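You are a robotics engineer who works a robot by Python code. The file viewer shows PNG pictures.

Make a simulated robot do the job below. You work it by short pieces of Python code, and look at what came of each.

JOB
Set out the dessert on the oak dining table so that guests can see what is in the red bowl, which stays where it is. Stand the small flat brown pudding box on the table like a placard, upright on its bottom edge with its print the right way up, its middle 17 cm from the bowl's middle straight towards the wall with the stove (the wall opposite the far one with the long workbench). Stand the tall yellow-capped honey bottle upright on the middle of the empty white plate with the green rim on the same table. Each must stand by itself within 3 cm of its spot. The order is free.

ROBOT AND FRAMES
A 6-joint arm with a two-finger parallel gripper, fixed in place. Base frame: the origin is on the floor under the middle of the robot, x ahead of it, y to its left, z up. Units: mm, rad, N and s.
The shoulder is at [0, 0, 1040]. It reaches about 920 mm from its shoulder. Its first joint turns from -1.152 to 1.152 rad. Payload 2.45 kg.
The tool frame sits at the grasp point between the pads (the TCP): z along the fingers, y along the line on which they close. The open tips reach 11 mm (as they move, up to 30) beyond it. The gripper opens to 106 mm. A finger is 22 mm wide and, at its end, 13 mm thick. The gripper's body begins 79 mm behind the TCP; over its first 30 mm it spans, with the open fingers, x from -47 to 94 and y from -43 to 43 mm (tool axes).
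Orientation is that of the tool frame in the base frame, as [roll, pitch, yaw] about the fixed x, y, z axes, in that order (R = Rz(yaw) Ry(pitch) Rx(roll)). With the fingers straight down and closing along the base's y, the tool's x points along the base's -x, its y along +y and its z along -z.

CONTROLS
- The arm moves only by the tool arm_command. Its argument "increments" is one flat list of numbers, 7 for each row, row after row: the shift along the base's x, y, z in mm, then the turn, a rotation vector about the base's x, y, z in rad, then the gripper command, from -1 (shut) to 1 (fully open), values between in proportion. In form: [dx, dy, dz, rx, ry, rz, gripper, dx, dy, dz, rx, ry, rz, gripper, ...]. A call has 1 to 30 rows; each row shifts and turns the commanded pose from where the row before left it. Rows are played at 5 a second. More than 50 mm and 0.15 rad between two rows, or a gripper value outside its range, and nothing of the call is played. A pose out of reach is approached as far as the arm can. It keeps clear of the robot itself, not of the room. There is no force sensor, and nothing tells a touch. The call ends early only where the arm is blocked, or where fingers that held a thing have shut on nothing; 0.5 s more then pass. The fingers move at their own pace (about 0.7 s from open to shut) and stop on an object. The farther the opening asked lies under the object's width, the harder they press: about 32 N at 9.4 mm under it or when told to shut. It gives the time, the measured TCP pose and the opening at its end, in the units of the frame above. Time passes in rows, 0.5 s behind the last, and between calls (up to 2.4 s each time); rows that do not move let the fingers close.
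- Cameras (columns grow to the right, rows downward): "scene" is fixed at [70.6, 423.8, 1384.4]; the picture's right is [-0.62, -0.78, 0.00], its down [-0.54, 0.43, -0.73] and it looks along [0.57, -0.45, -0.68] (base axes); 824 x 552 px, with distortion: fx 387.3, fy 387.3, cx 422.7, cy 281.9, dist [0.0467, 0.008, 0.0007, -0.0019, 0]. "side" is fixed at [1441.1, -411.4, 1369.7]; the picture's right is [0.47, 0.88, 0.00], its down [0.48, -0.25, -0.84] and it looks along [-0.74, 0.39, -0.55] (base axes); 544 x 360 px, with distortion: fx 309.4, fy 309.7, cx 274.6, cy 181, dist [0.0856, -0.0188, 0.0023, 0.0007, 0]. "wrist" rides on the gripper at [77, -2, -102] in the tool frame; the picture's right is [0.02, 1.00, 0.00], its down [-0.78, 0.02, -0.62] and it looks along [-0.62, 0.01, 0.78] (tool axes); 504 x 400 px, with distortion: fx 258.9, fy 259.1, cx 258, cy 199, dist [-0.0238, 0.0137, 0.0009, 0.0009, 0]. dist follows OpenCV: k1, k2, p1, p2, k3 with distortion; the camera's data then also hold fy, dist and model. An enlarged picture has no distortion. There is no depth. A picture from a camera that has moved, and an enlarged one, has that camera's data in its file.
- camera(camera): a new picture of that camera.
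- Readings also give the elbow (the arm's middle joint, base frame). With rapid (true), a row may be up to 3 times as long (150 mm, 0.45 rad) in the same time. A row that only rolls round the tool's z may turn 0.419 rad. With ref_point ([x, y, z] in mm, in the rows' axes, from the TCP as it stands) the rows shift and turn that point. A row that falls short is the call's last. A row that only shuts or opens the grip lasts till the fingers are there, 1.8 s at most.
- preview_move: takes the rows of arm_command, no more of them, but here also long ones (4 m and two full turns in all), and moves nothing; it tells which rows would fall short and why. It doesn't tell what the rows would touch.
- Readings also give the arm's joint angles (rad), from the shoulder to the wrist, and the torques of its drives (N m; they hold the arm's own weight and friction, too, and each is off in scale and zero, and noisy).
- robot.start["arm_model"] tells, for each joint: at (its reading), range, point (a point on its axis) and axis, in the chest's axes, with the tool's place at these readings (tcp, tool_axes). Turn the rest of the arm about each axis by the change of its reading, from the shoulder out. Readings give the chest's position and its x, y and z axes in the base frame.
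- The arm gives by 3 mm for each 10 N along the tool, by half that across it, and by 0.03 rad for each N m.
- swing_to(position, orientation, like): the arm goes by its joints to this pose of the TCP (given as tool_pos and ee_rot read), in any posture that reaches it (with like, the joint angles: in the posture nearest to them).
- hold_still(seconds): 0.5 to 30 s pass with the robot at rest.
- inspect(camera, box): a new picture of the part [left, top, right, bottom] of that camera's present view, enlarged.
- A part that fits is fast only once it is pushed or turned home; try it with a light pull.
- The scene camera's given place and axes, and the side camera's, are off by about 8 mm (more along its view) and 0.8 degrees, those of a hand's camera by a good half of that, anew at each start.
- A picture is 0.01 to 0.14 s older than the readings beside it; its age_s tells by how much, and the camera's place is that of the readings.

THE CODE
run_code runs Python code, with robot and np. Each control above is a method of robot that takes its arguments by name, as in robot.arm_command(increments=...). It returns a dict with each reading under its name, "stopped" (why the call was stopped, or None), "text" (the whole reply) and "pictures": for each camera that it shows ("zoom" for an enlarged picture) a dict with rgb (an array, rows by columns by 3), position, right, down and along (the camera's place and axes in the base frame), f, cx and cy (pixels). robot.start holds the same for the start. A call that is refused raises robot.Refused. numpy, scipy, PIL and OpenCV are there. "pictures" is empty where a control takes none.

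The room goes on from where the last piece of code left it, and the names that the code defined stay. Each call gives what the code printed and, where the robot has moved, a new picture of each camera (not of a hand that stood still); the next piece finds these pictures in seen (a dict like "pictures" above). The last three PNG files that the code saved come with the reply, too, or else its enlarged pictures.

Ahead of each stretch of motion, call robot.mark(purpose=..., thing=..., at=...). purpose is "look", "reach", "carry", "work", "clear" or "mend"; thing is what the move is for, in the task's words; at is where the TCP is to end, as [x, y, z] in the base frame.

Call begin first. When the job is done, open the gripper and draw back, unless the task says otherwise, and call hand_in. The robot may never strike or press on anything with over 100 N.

Request:
begin()

```text
The code runs in /workdir/runs/start0.
time: 0.0
tool_pos: [313.8, 139.5, 1110.8]
ee_rot: [3.14, 0.0, -3.14]
gripper_width: 106.0
joint angles: [-0.415, -0.141, 0.0, 1.613, 0.002, 1.569, 0.415]
joint torques: [0.02, -7.22, 0.01, -9.04, 0.0, 0.0, 0.02]
elbow: [-40.7, -16.2, 1348.7]
chest position: [-0.4, 0.4, 1039.5]
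chest axes: [[1.0, 0.0004, 0.0], [-0.0004, 1.0, 0.0], [0.0, 0.0, 1.0]]
at 0 s; pictures: scene, wrist, side
```

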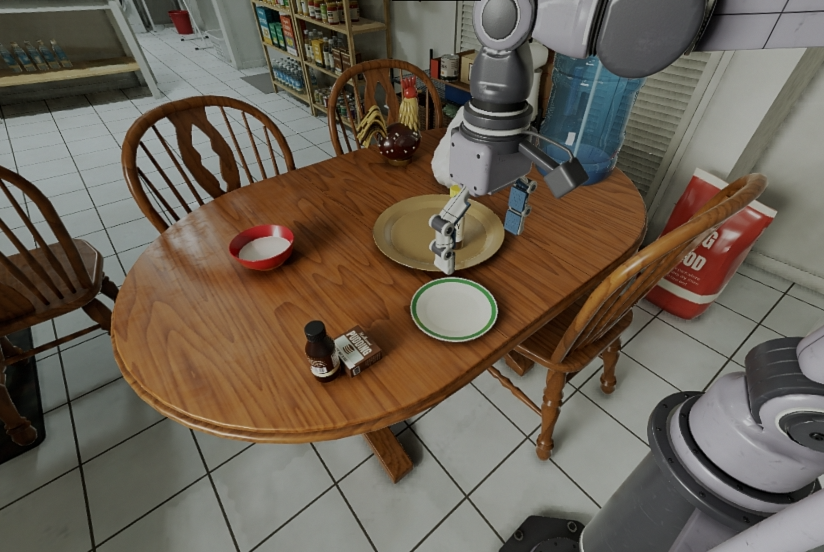

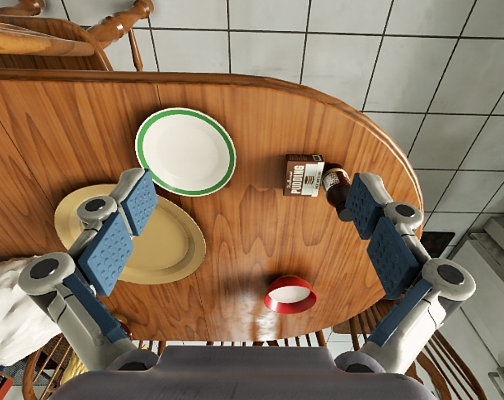

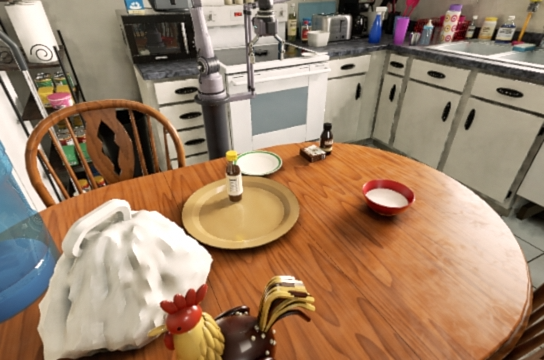

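```python
print(robot.start.keys()); print(robot.start['arm_model']); print(robot.start['text'])
for k,v in robot.start['pictures'].items():
    print(k,{a:(b if a!='rgb' else b.shape) for a,b in v.items()})
r1=robot.inspect(camera='scene',box=[290,300,400,395])
r2=robot.inspect(camera='side',box=[200,135,290,215])
r3=robot.inspect(camera='wrist',box=[265,135,365,225])
print(r1['text'])
print({a:(b if a!='rgb' else b.shape) for a,b in r1['pictures']['zoom'].items()})
```

```text
dict_keys(['stopped', 'text', 'time', 'tool_pos', 'ee_rot', 'gripper_width', 'joint angles', 'joint torques', 'elbow', 'chest position', 'chest axes', 'pictures', 'arm_model'])
{'at': [-0.41591, -0.14172, 0.0, 1.61356, 0.00122, 1.56975, 0.41539], 'range': [[-1.11701, 1.11701], [-0.90757, 1.46608], [0.0, 0.0], [0.48869, 2.9147], [-2.86234, 2.86234], [-2.00713, 2.00713], [-3.00197, 3.00197]], 'point': [[0.0, 0.0, -115.0], [0.0, 0.0, 0.0], [-12.1, -5.3, 92.7], [-40.3, -17.8, 308.9], [222.9, 98.5, 296.6], [314.4, 138.9, 296.6], [314.4, 139.0, 232.6]], 'axis': [[0.0, 0.0, -1.0], [0.0, 0.0, 0.0], [0.0, 0.0, 0.0], [0.0, 0.0, 0.0], [0.9147, 0.4041, 0.0], [-0.4041, 0.9147, 0.0011], [0.0006, 0.0015, -1.0]], 'slides': [False, False, False, False, False, False, False], 'tcp': [314.5, 139.2, 70.6], 'tool_axes': [[-1.0, -0.0006, -0.0006], [-0.0005, 1.0, 0.0015], [0.0006, 0.0015, -1.0]]}
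time: 0.0
tool_pos: [313.8, 139.5, 1110.8]
ee_rot: [3.14, 0.0, -3.14]
gripper_width: 106.0
joint angles: [-0.415, -0.141, 0.0, 1.613, 0.002, 1.569, 0.415]
joint torques: [0.02, -7.22, 0.01, -9.04, 0.0, 0.0, 0.02]
elbow: [-40.7, -16.2, 1348.7]
chest position: [-0.4, 0.4, 1039.5]
chest axes: [[1.0, 0.0004, 0.0], [-0.0004, 1.0, 0.0], [0.0, 0.0, 1.0]]
scene {'position': array([  70.6,  423.8, 1384.4]), 'right': array([-0.6217, -0.7832,  0.    ]), 'down': array([-0.5358,  0.4253, -0.7294]), 'along': array([ 0.5713, -0.4535, -0.6841]), 'f': 387.3, 'cx': 422.7, 'cy': 281.9, 'fy': 387.3, 'dist': array([ 0.0467,  0.008 ,  0.0007, -0.0019,  0.    ]), 'model': 'radial', 'age_s': 0.044, 'rgb': (552, 824, 3)}
wrist {'position': array([ 237.5,  136.5, 1213.2]), 'right': array([-0.0223,  0.9997,  0.0017]), 'down': array([0.7825, 0.0164, 0.6225]), 'along': array([ 0.6223,  0.0152, -0.7826]), 'f': 258.9, 'cx': 258.0, 'cy': 199.0, 'fy': 259.1, 'dist': array([-0.0238,  0.0137,  0.0009,  0.0009,  0.    ]), 'model': 'radial', 'age_s': 0.026, 'rgb': (400, 504, 3)}
side {'position': array([1441.1, -411.4, 1369.7]), 'right': array([0.4659, 0.8849, 0.    ]), 'down': array([ 0.4834, -0.2545, -0.8376]), 'along': array([-0.7412,  0.3902, -0.5463]), 'f': 309.4, 'cx': 274.6, 'cy': 181.0, 'fy': 309.7, 'dist': array([ 0.0856, -0.0188,  0.0023,  0.0007,  0.    ]), 'model': 'radial', 'age_s': 0.101, 'rgb': (360, 544, 3)}
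5.81 times; it has an f, cx and cy of its own
{'position': array([  70.6,  423.8, 1384.4]), 'right': array([-0.6217, -0.7832,  0.    ]), 'down': array([-0.5358,  0.4253, -0.7294]), 'along': array([ 0.5713, -0.4535, -0.6841]), 'f': 2249.0, 'cx': 859.7, 'cy': -104.1, 'age_s': 0.044, 'rgb': (549, 824, 3)}
at 0 s; pictures: 002_zoom.png, 003_zoom.png, 004_zoom.png
```

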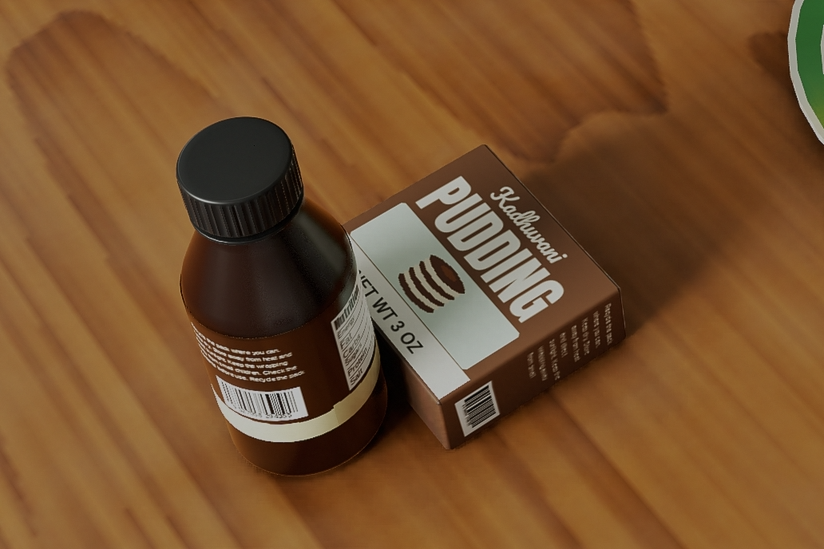

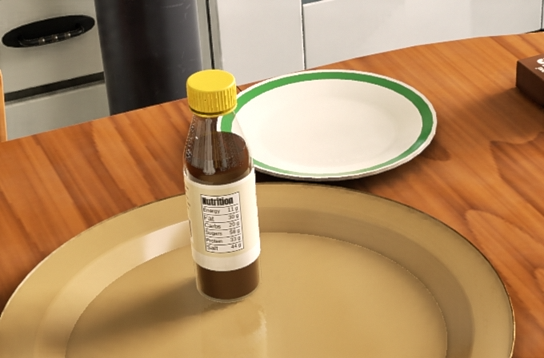

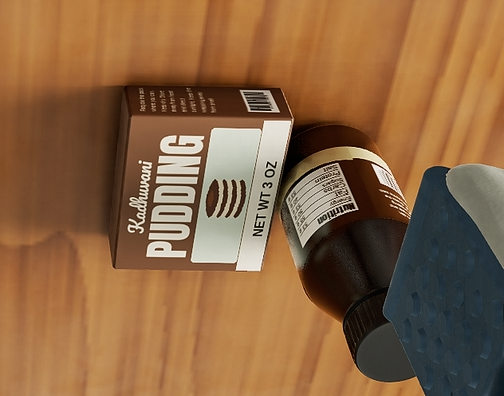

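```python
import cv2
from PIL import Image
from scipy.spatial.transform import Rotation as Rot
def camR(c):
    R=np.array([c['right'],c['down'],c['along']],float)
    U,_,Vt=np.linalg.svd(R); return U@Vt
def ray(c,u,v):
    K=np.array([[c['f'],0,c['cx']],[0,c.get('fy',c['f']),c['cy']],[0,0,1.]])
    d=np.array(c.get('dist',np.zeros(5)),float)
    p=cv2.undistortPoints(np.array([[[u,v]]],float),K,d)[0,0]
    r=camR(c).T@np.array([p[0],p[1],1.]); return np.array(c['position'],float),r/np.linalg.norm(r)
def onz(c,u,v,z):
    o,r=ray(c,u,v); return o+r*(z-o[2])/r[2]
def proj(c,P):
    P=np.atleast_2d(np.array(P,float))
    K=np.array([[c['f'],0,c['cx']],[0,c.get('fy',c['f']),c['cy']],[0,0,1.]])
    d=np.array(c.get('dist',np.zeros(5)),float)
    Q=(P-np.array(c['position']))@camR(c).T
    return cv2.projectPoints(Q,np.zeros(3),np.zeros(3),K,d)[0][:,0]
def tri(*obs):
    A=np.zeros((3,3));b=np.zeros(3);rs=[]
    for c,u,v in obs:
        o,r=ray(c,u,v);M=np.eye(3)-np.outer(r,r);A+=M;b+=M@o;rs.append((o,M))
    P=np.linalg.solve(A,b); return P,[float(np.linalg.norm(M@(P-o))) for o,M in rs]
def zoom(cam,box,name=None,scale=1):
    z=robot.inspect(camera=cam,box=box)['pictures']['zoom']
    if name:
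        im=Image.fromarray(z['rgb'])
        if scale!=1: im=im.resize((im.width*scale,im.height*scale),Image.LANCZOS)
        im.save(name)
    return z
np.set_printoptions(precision=3,suppress=True)
S0=robot.start['pictures']
zs_box=r1['pictures']['zoom']; zd_hon=r2['pictures']['zoom']; zw_box=r3['pictures']['zoom']
zd_box=zoom('side',[280,115,370,175],'a.png',2)
zd_room=zoom('side',[110,0,400,170],'b.png',2)
Image.fromarray(zw_box['rgb']).resize((1008,792),Image.LANCZOS).save('c.png')
print(zw_box['rgb'].shape)
```

```text
(396, 504, 3)
at 0 s; pictures: a.png, b.png, c.png
```

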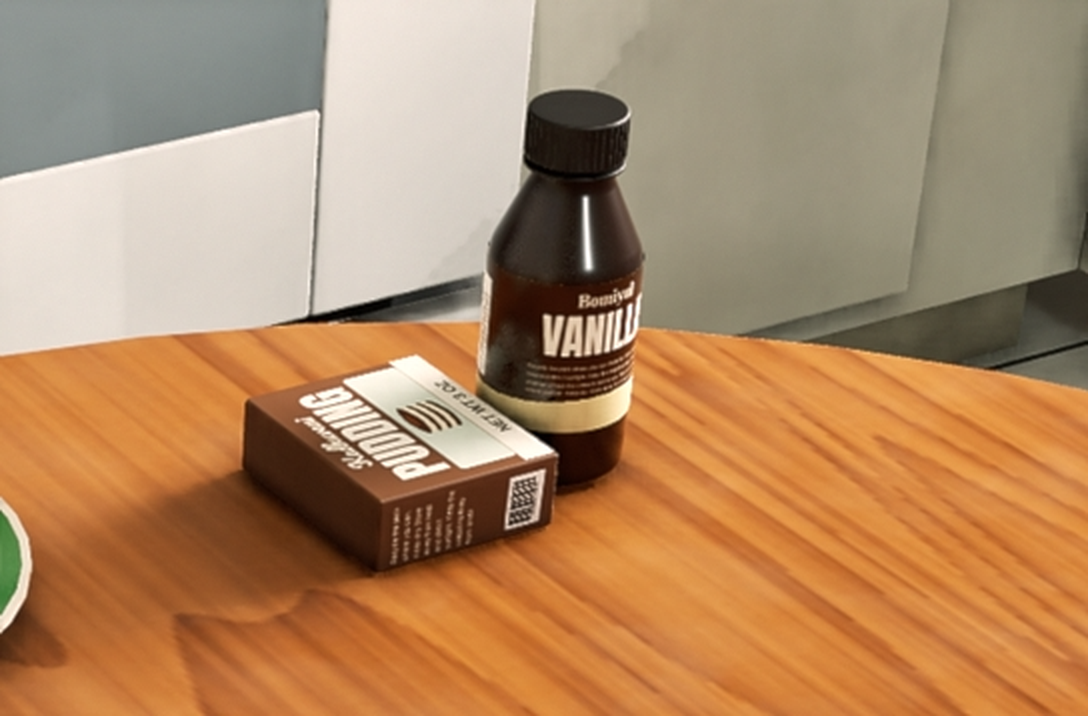

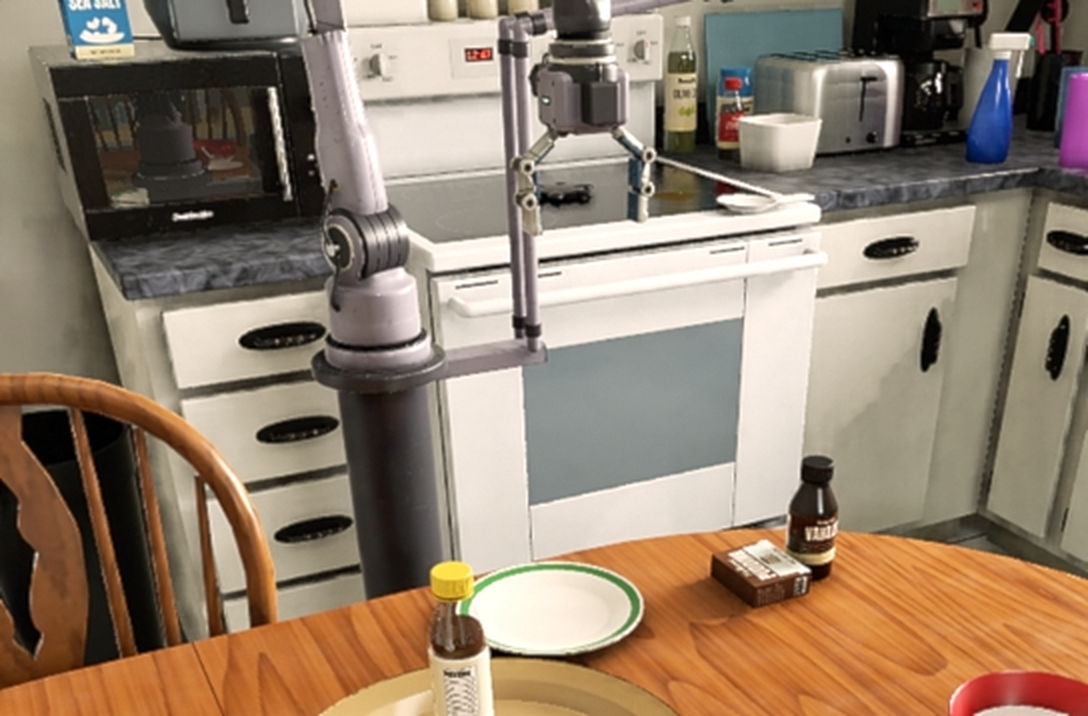

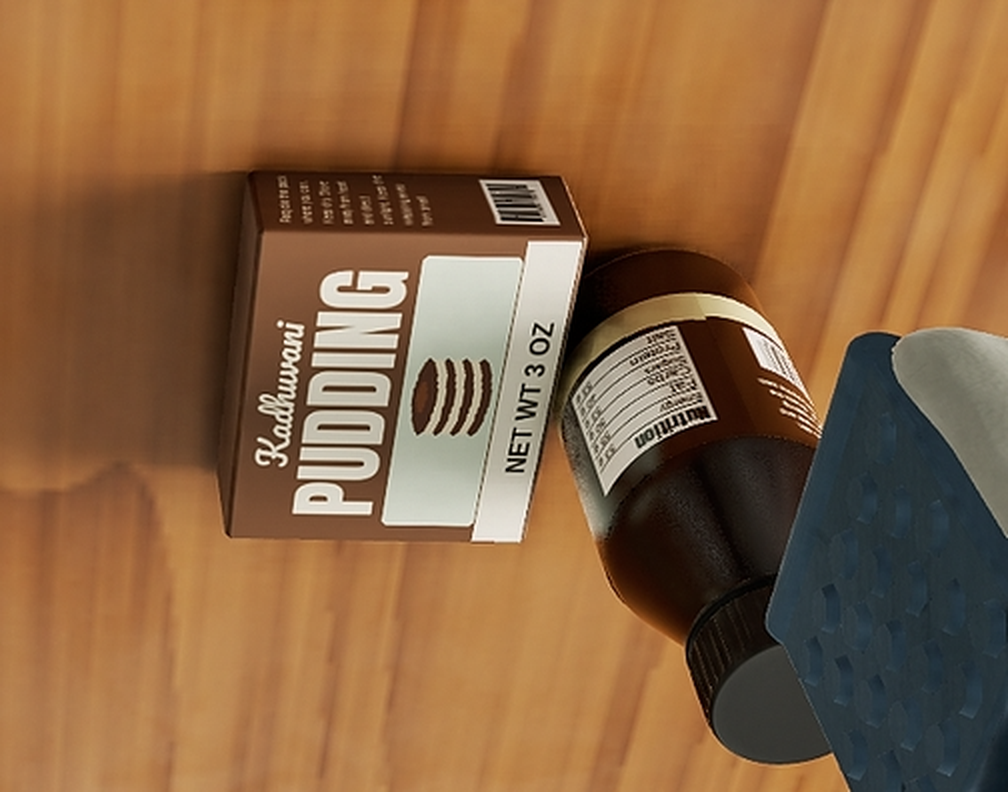

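```python
def h(c,u,v,s=2): return (c,(u+.5)/s-.5,(v+.5)/s-.5)
OBS={
'TL':[(zs_box,486,145),h(zw_box,231,537),h(zd_box,383,503)],
'TR':[(zs_box,620,289),h(zw_box,261,231),h(zd_box,246,399)],
'BR':[(zs_box,440,402),h(zw_box,586,237),h(zd_box,416,354)],
'BL':[h(zw_box,524,543),h(zd_box,557,454)],
'BRl':[(zs_box,447,450),h(zw_box,562,177)],
'TRl':[(zs_box,625,338),h(zw_box,250,171),h(zd_box,243,468)],
'TLl':[h(zw_box,218,466),h(zd_box,378,572)],
'vcap':[(zs_box,234,161),h(zw_box,780,703),h(zd_box,579,108)],
}
for k,o in OBS.items(): print(k,*tri(*o))
zs_bowl=zoom('scene',[215,210,315,285],'a.png')
zs_plate=zoom('scene',[395,265,515,350],'b.png')
zs_hon=zoom('scene',[400,170,520,280],'c.png')
```

```text
TL [563.677 204.971 784.158] [7.991349683422918, 7.542745061440049, 6.851054851270284]
TR [480.645 204.01  784.927] [6.885698892026684, 6.83578895816533, 6.581469582271936]
BR [480.2   273.865 784.993] [7.598877800544005, 6.65302276373933, 6.892750233990194]
BL [569.106 272.588 788.848] [4.404335883840605, 4.404335883840512]
BRl [487.311 271.862 743.369] [5.15631712711868, 5.156317127118599]
TRl [480.619 204.205 758.155] [6.957276145703072, 7.099023708652609, 6.584925078467932]
TLl [568.118 202.742 761.973] [5.844095143236885, 5.844095143236882]
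vcap [523.683 300.891 885.567] [8.994686984519598, 8.417275623827742, 7.647893644945176]
at 0 s; pictures: a.png, b.png, c.png
```

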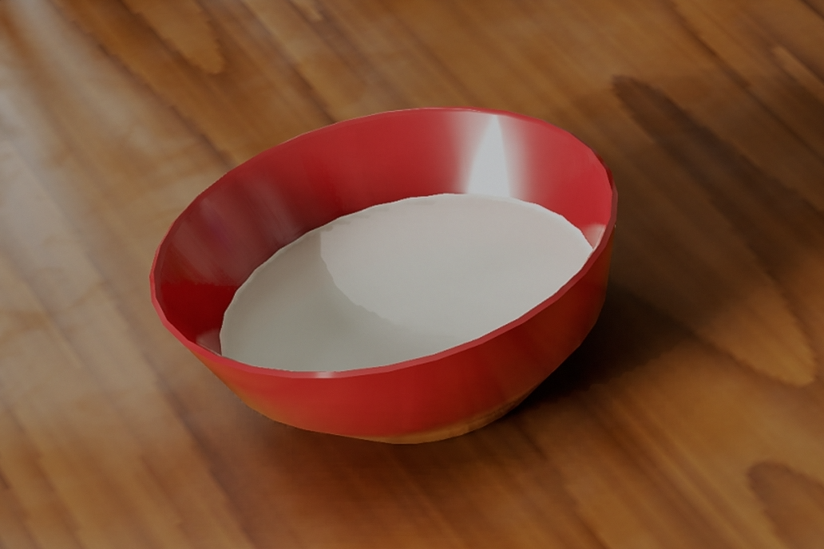

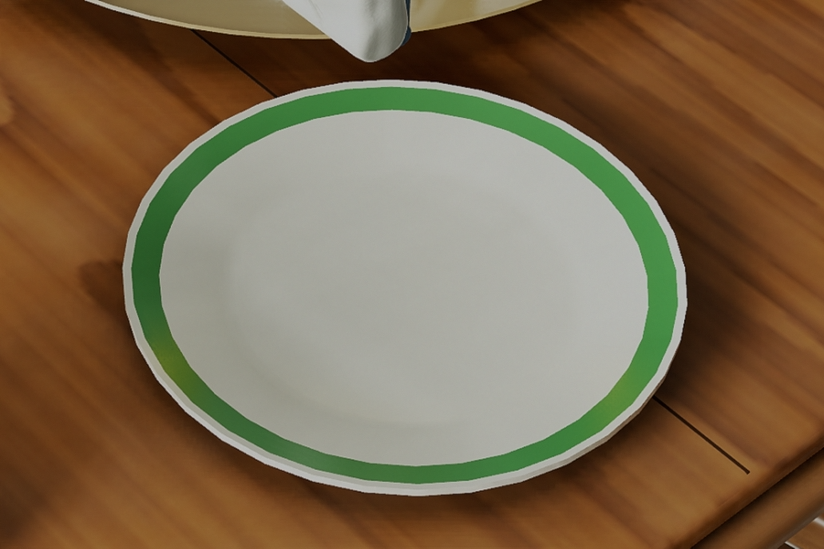

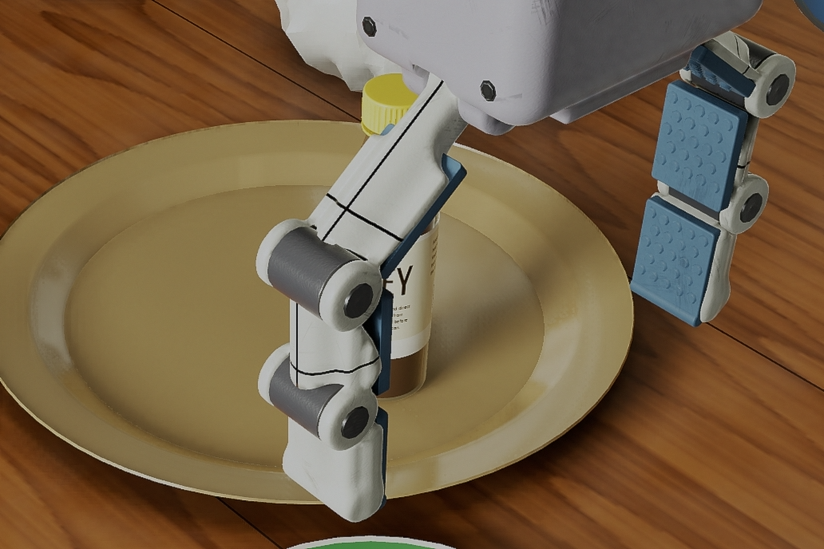

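```python
zd_bowl=zoom('side',[345,165,435,225],'a.png',2)
zw_bowl=zoom('wrist',[248,258,332,325],'b.png',2)
zw_plate=zoom('wrist',[120,95,250,205],'c.png',2)
```

```text
at 0 s; pictures: a.png, b.png, c.png
```

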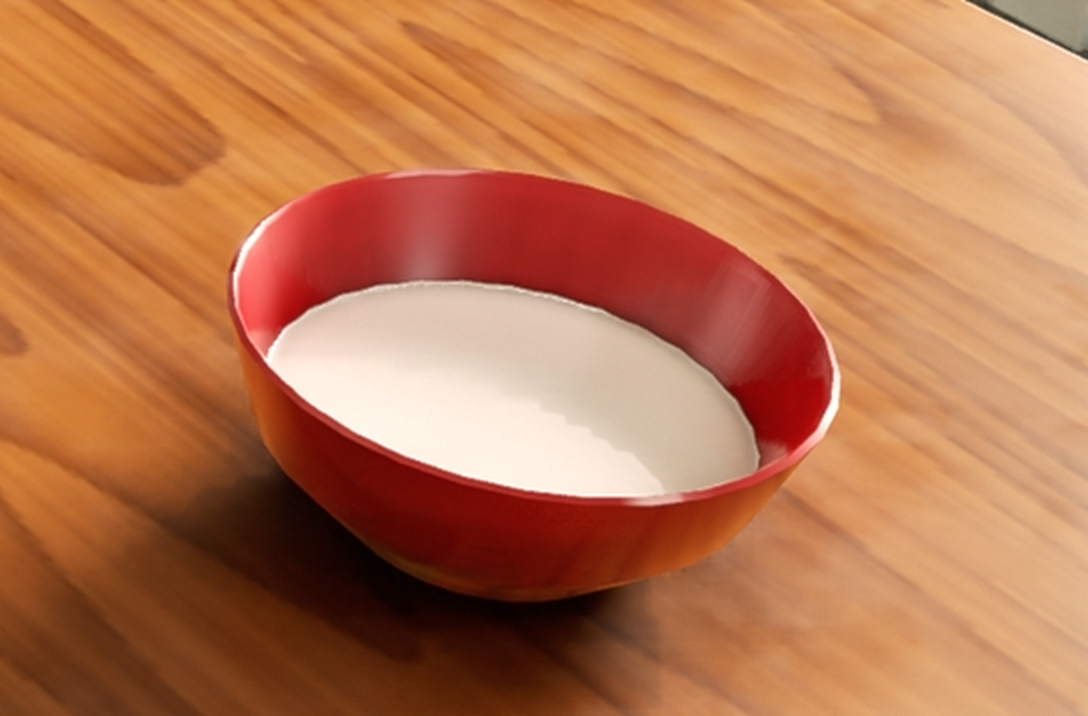

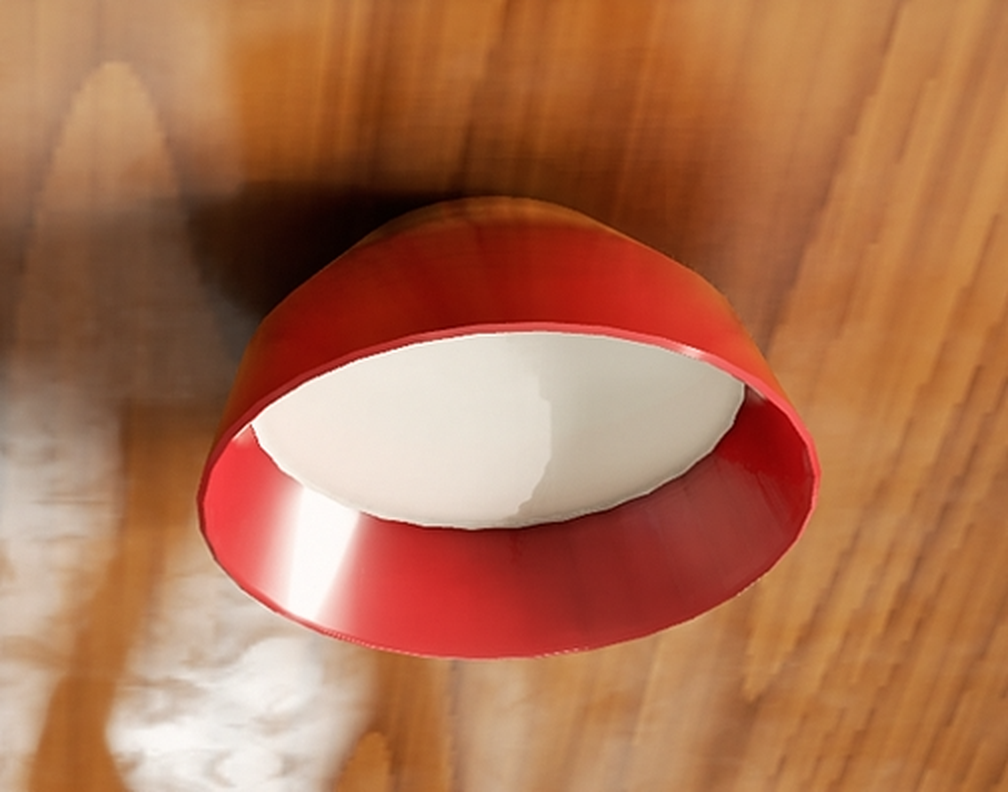

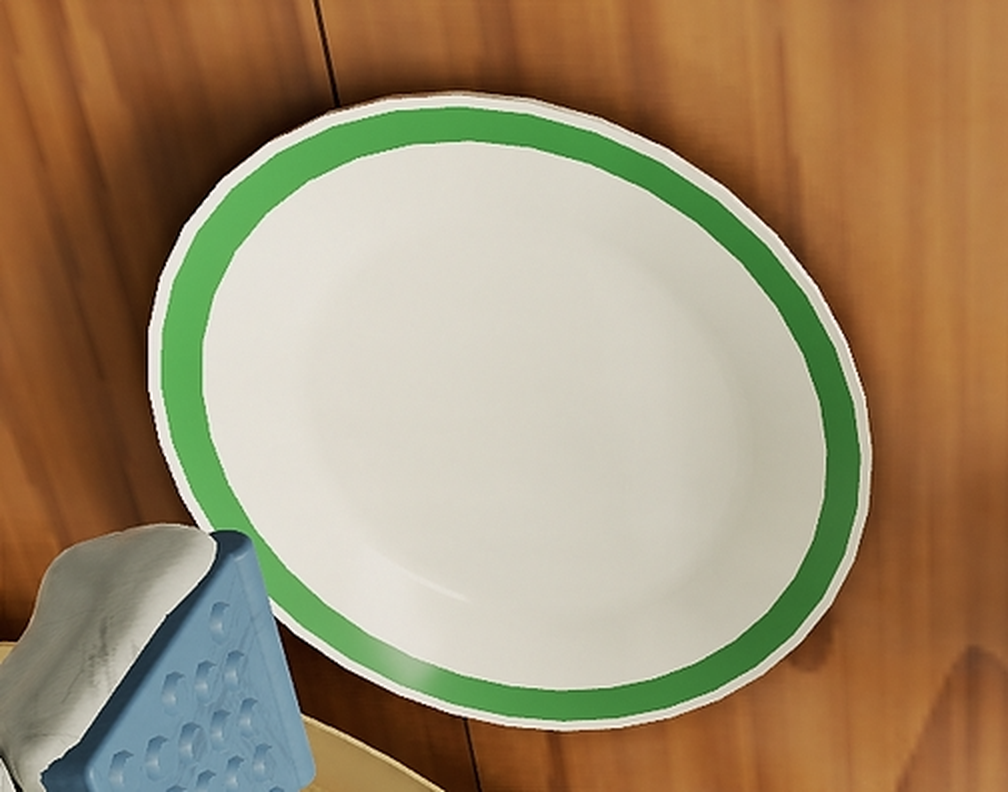

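```python
zd_fing=zoom('side',[230,10,305,70],'a.png',2)
zw_f1=zoom('wrist',[95,155,179,240],'b.png',2)
zw_f2=zoom('wrist',[325,160,409,245],'c.png',2)
```

```text
at 0 s; pictures: a.png, b.png, c.png
```

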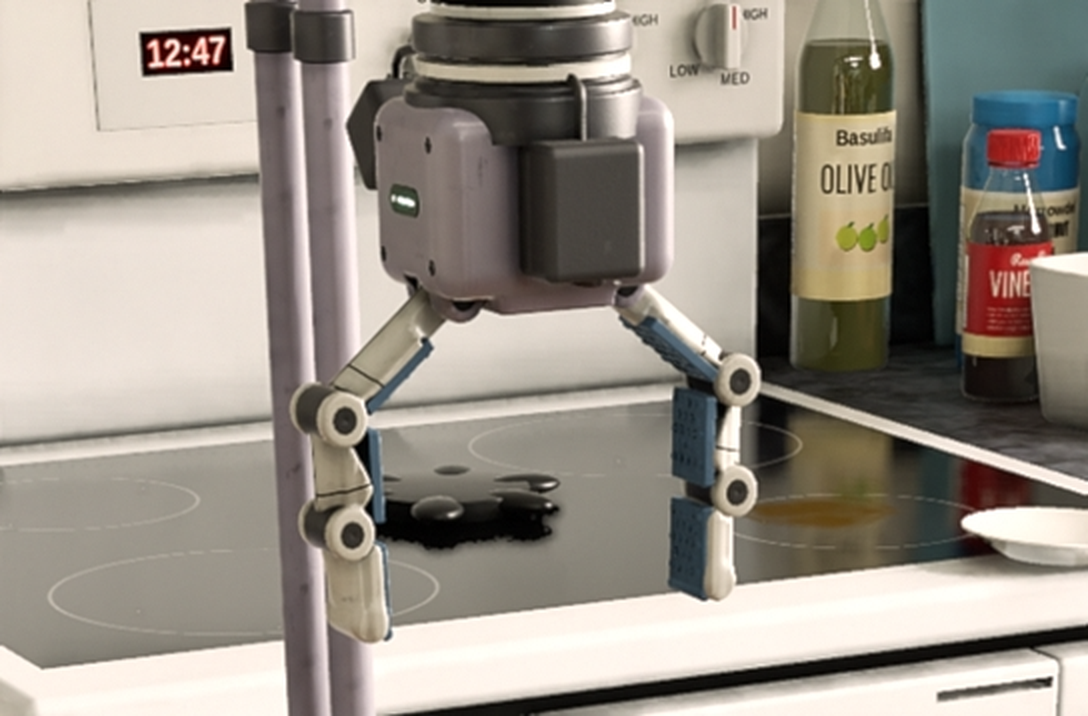

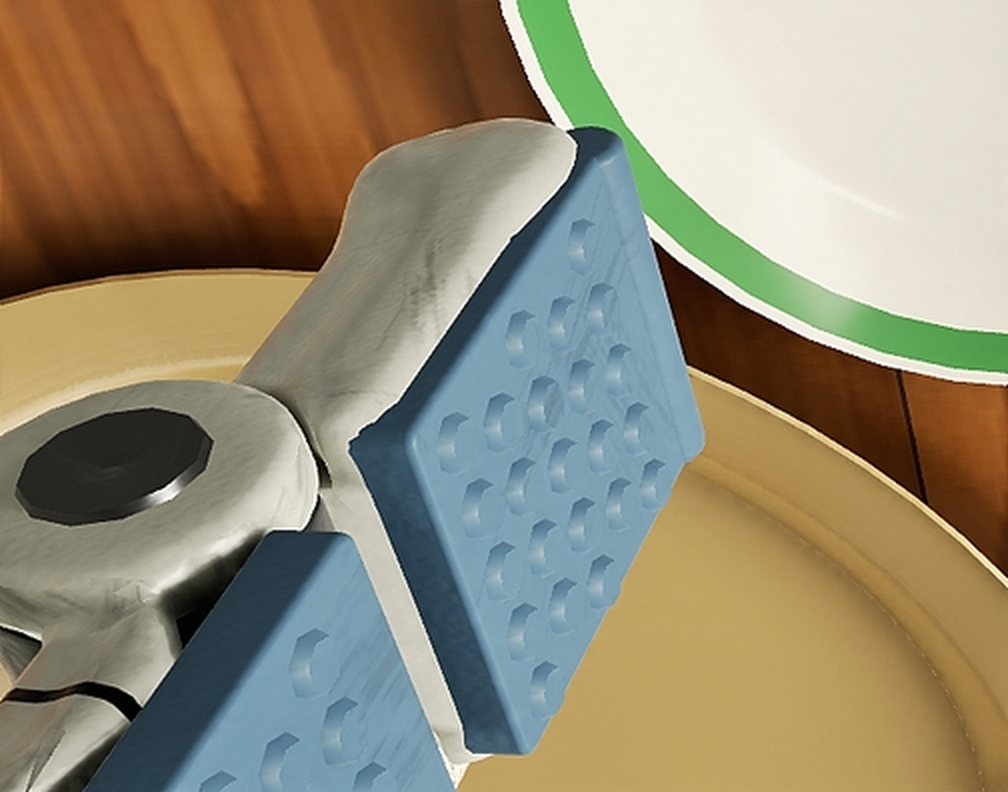

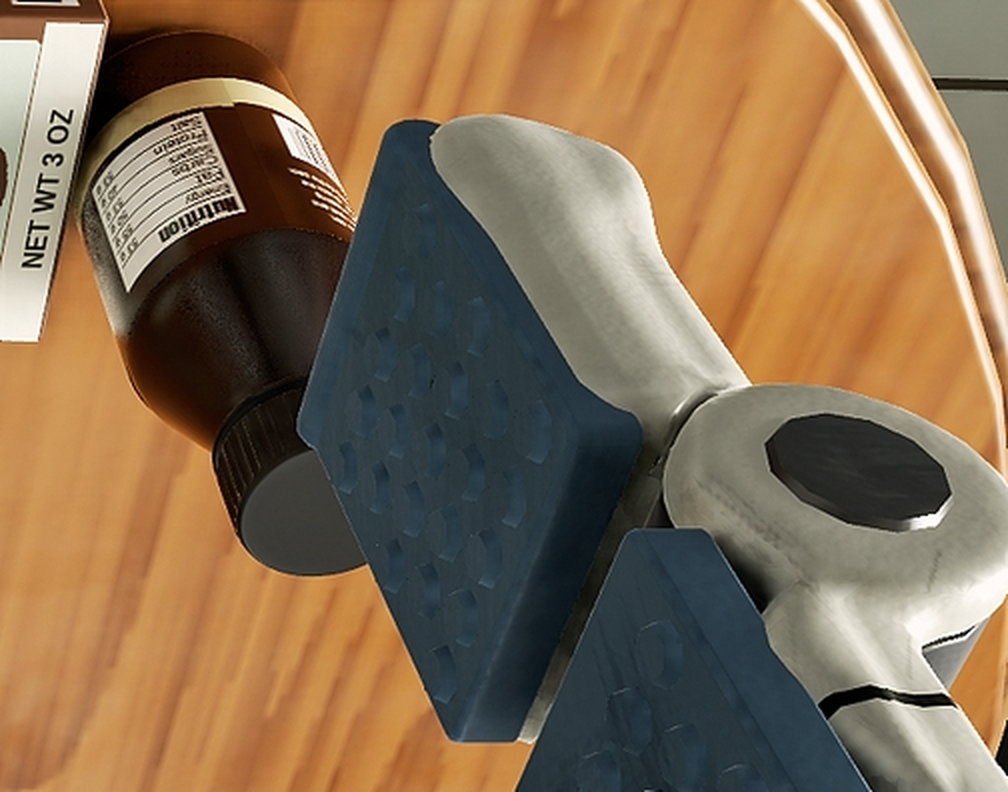

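```python
Image.fromarray(S0['scene']['rgb']).resize((1648,1104),Image.LANCZOS).save('a.png')
Image.fromarray(S0['wrist']['rgb']).resize((1512,1200),Image.LANCZOS).save('b.png')
Image.fromarray(S0['side']['rgb']).resize((1632,1080),Image.LANCZOS).save('c.png')
```

```text
at 0 s; pictures: a.png, b.png, c.png
```

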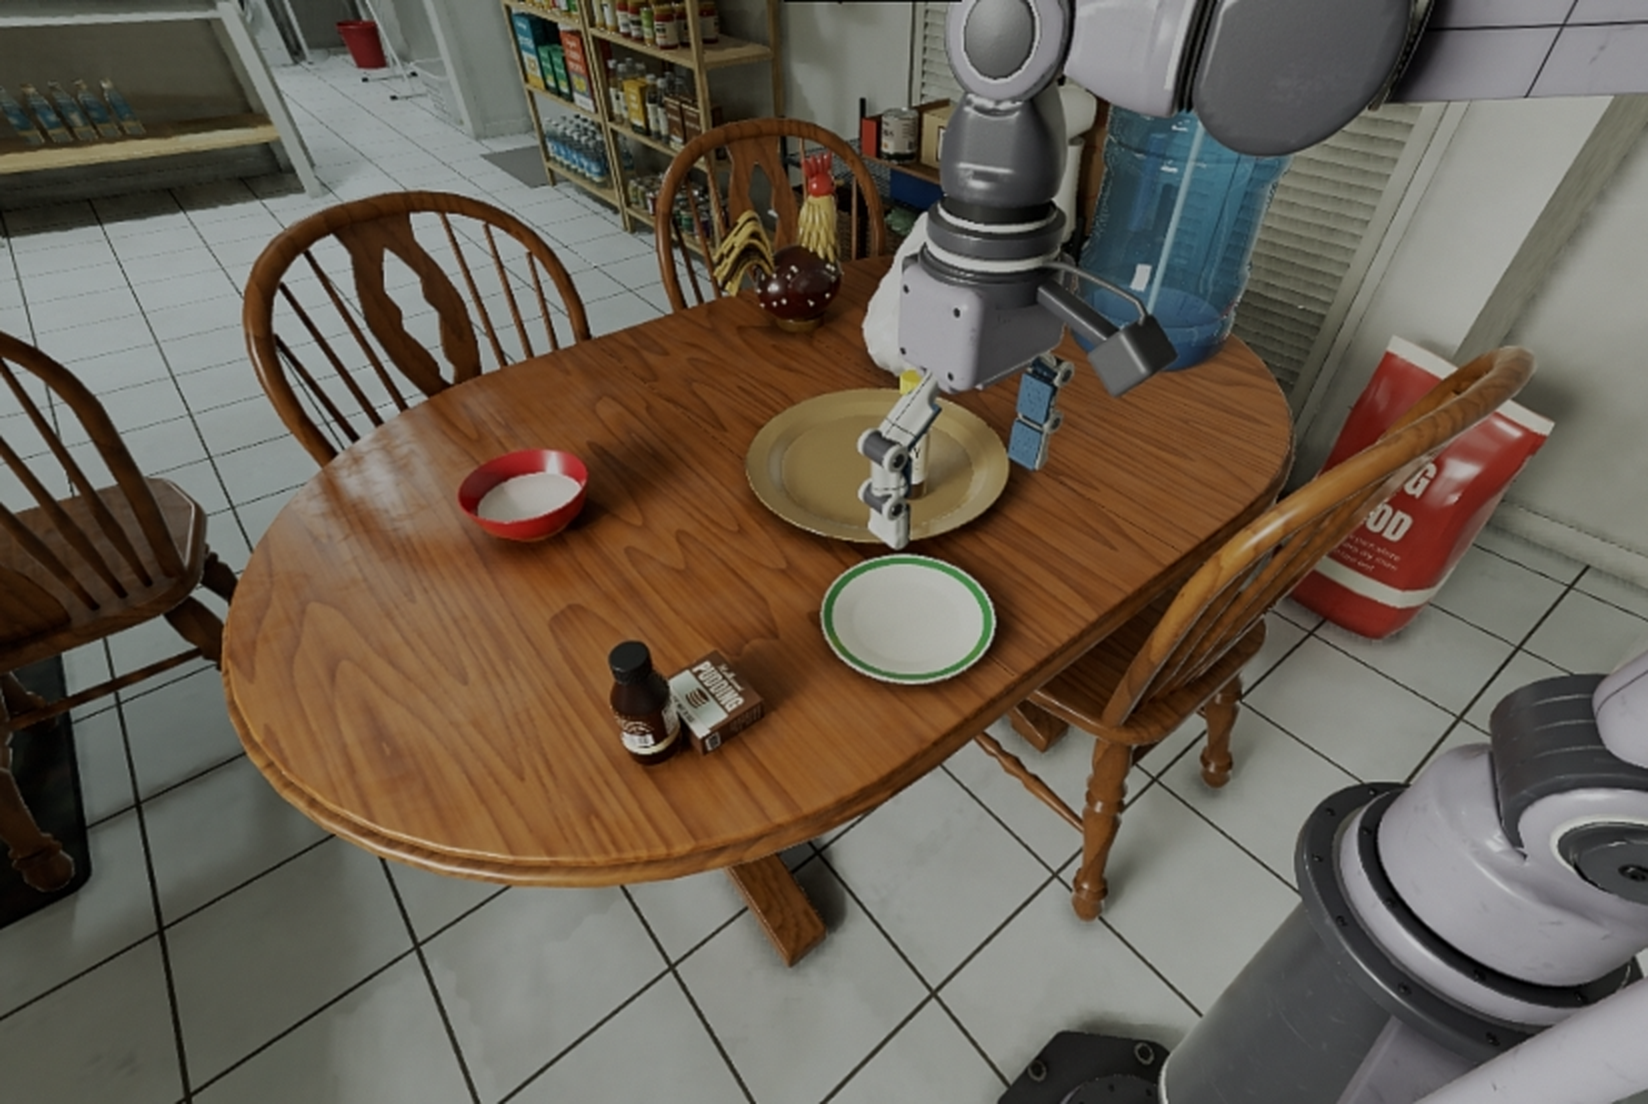

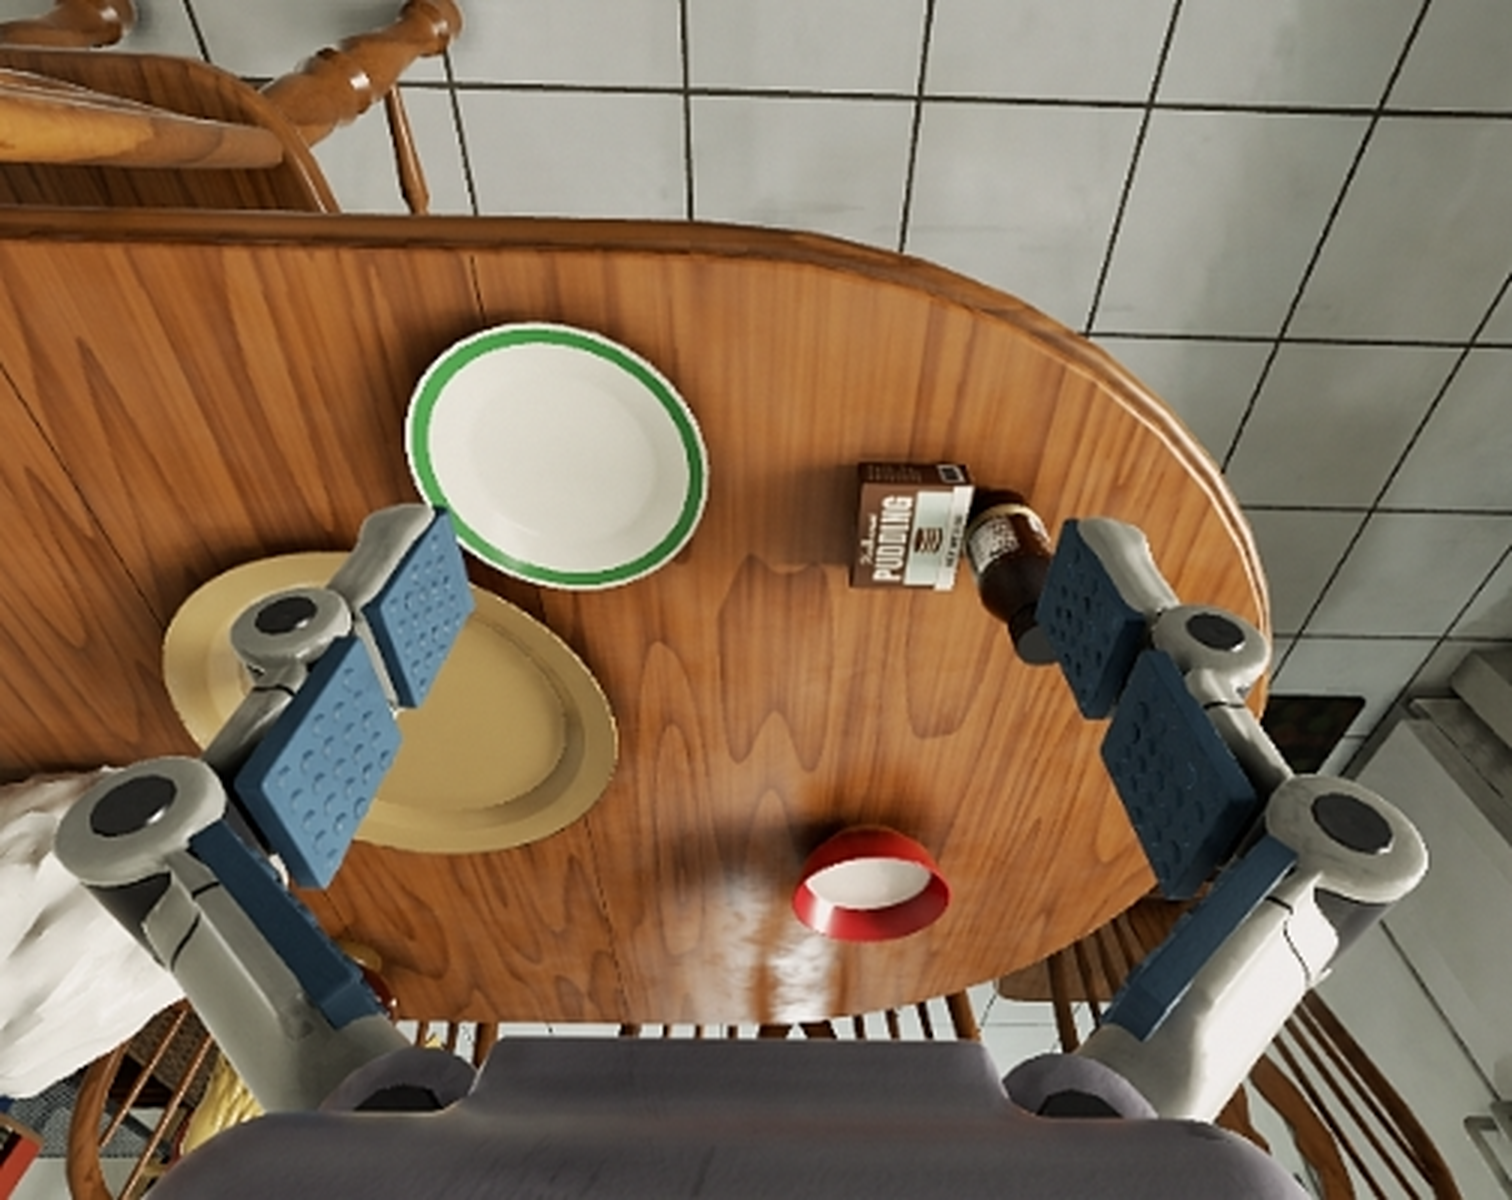

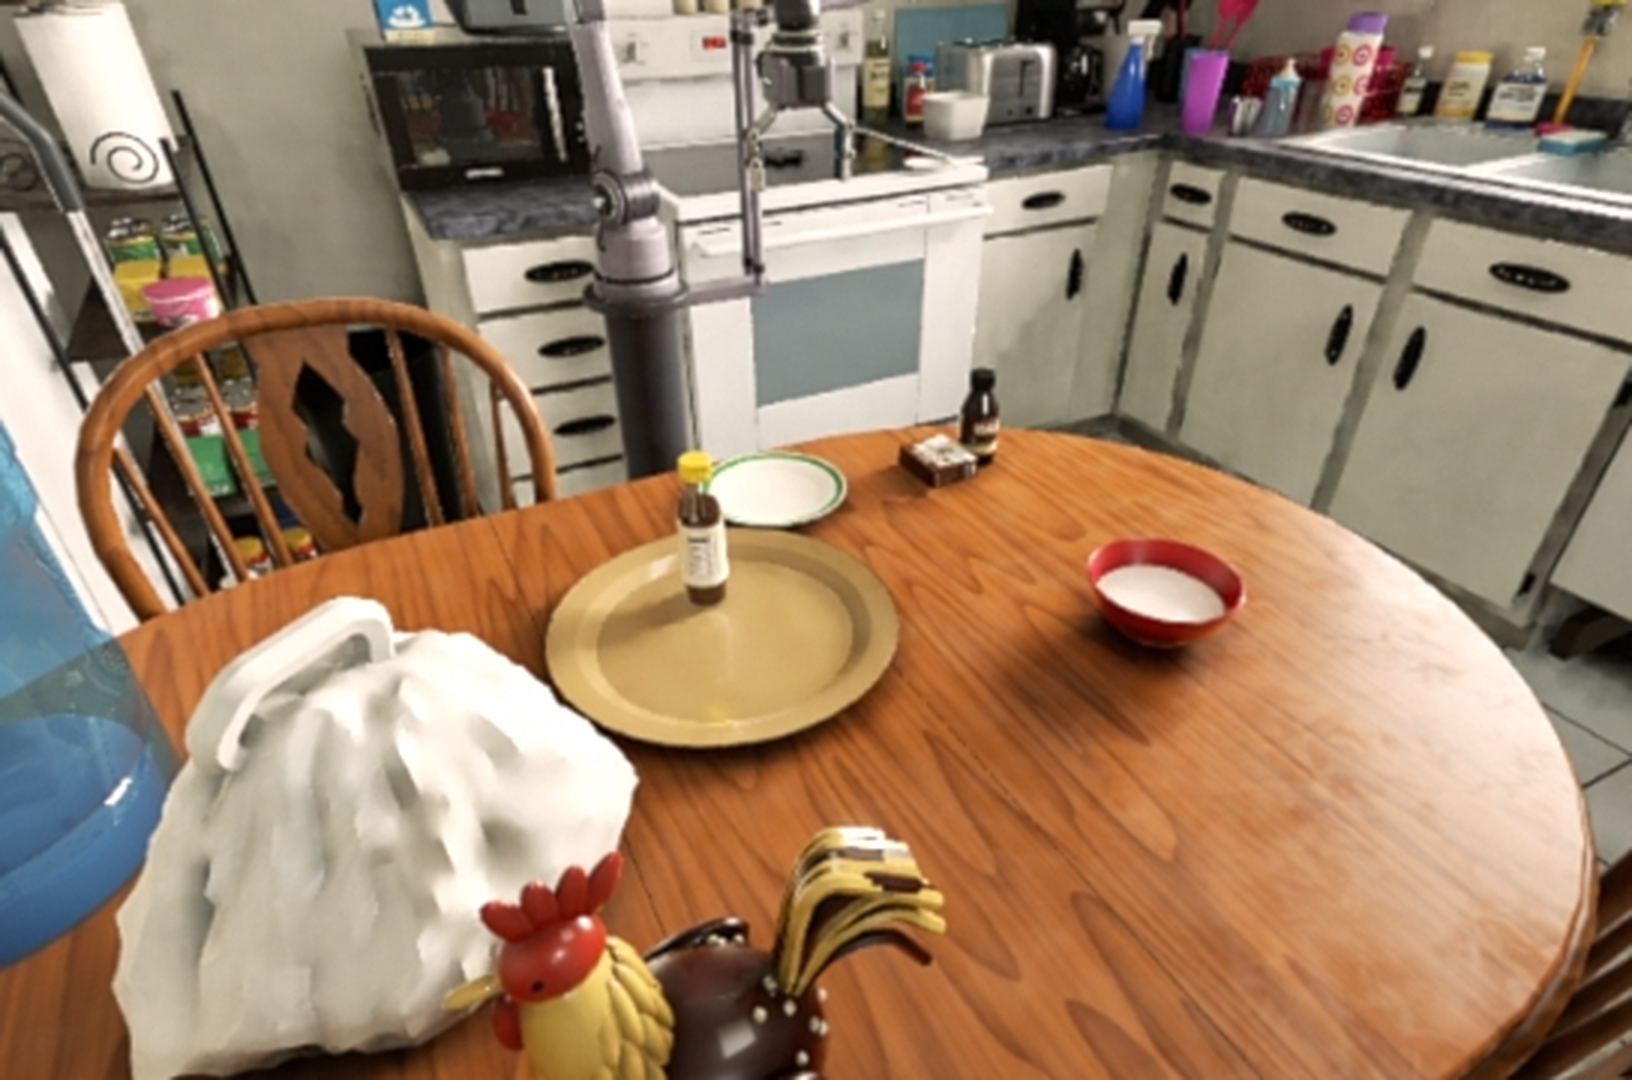

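```python
ts=[(934,992),(672,966),(416,946),(161,930),(187,1098),(139,804),(1057,874),(1155,780),(820,851),(1311,632),(1530,624)]
tw=[(687,90),(920,97),(1150,105),(1376,112),(453,85),(1281,339),(1468,345),(1371,512),(1307,636),(1443,638)]
for u,v in ts: print('s',u,v,onz(*h(S0['scene'],u,v),0))
for u,v in tw: print('w',u,v,onz(*h(S0['wrist'],u,v,3),0))
T0=np.array(robot.start['tool_pos']);R0=Rot.from_euler('xyz',robot.start['ee_rot']).as_matrix()
print(R0, robot.start['ee_rot'])
for nm,c,s in(('wf1',zw_f1,2),('wf2',zw_f2,2),('side',zd_fing,2),('scene',zs_hon,1)):
    print(nm,[ (proj(c,T0+R0@np.array([x,y,11]))[0]*s).round() for y in(-53,53) for x in (11,-11)])
```

```text
s 934 992 [339.754  25.981   0.   ]
s 672 966 [640.943 339.698   0.   ]
s 416 946 [941.126 653.841   0.   ]
s 161 930 [1238.239  963.016    0.   ]
s 187 1098 [933.336 959.709   0.   ]
s 139 804 [1539.198  966.191    0.   ]
s 1057 874 [ 343.194 -283.467    0.   ]
s 1155 780 [ 348.728 -586.788    0.   ]
s 820 851 [644.844  29.12    0.   ]
s 1311 632 [  362.294 -1208.88      0.   ]
s 1530 624 [   71.699 -1622.971     0.   ]
w 687 90 [347.63   24.337   0.   ]
w 920 97 [348.818 333.115   0.   ]
w 1150 105 [350.218 641.572   0.   ]
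w 1376 112 [351.2   947.242   0.   ]
w 453 85 [ 347.591 -283.918    0.   ]
w 1281 339 [659.097 951.809   0.   ]
w 1468 345 [ 661.354 1255.223    0.   ]
w 1371 512 [ 974.936 1257.378    0.   ]
w 1307 636 [1279.525 1275.448    0.   ]
w 1443 638 [1278.702 1565.521    0.   ]
[[-1.    -0.002 -0.   ]
 [-0.002  1.     0.002]
 [ 0.     0.002 -1.   ]] [3.14, 0.0, -3.14]
wf1 [array([671.,  34.]), array([756., 359.]), array([2628.,   69.]), array([2525.,  388.])]
wf2 [array([-1471.,   -14.]), array([-1386.,   312.]), array([491.,  21.]), array([389., 341.])]
side [array([341., 620.]), array([370., 635.]), array([644., 584.]), array([677., 598.])]
scene [array([709., 315.]), array([643., 275.]), array([391., 490.]), array([326., 441.])]
at 0 s; pictures: none, as the robot has not moved
```

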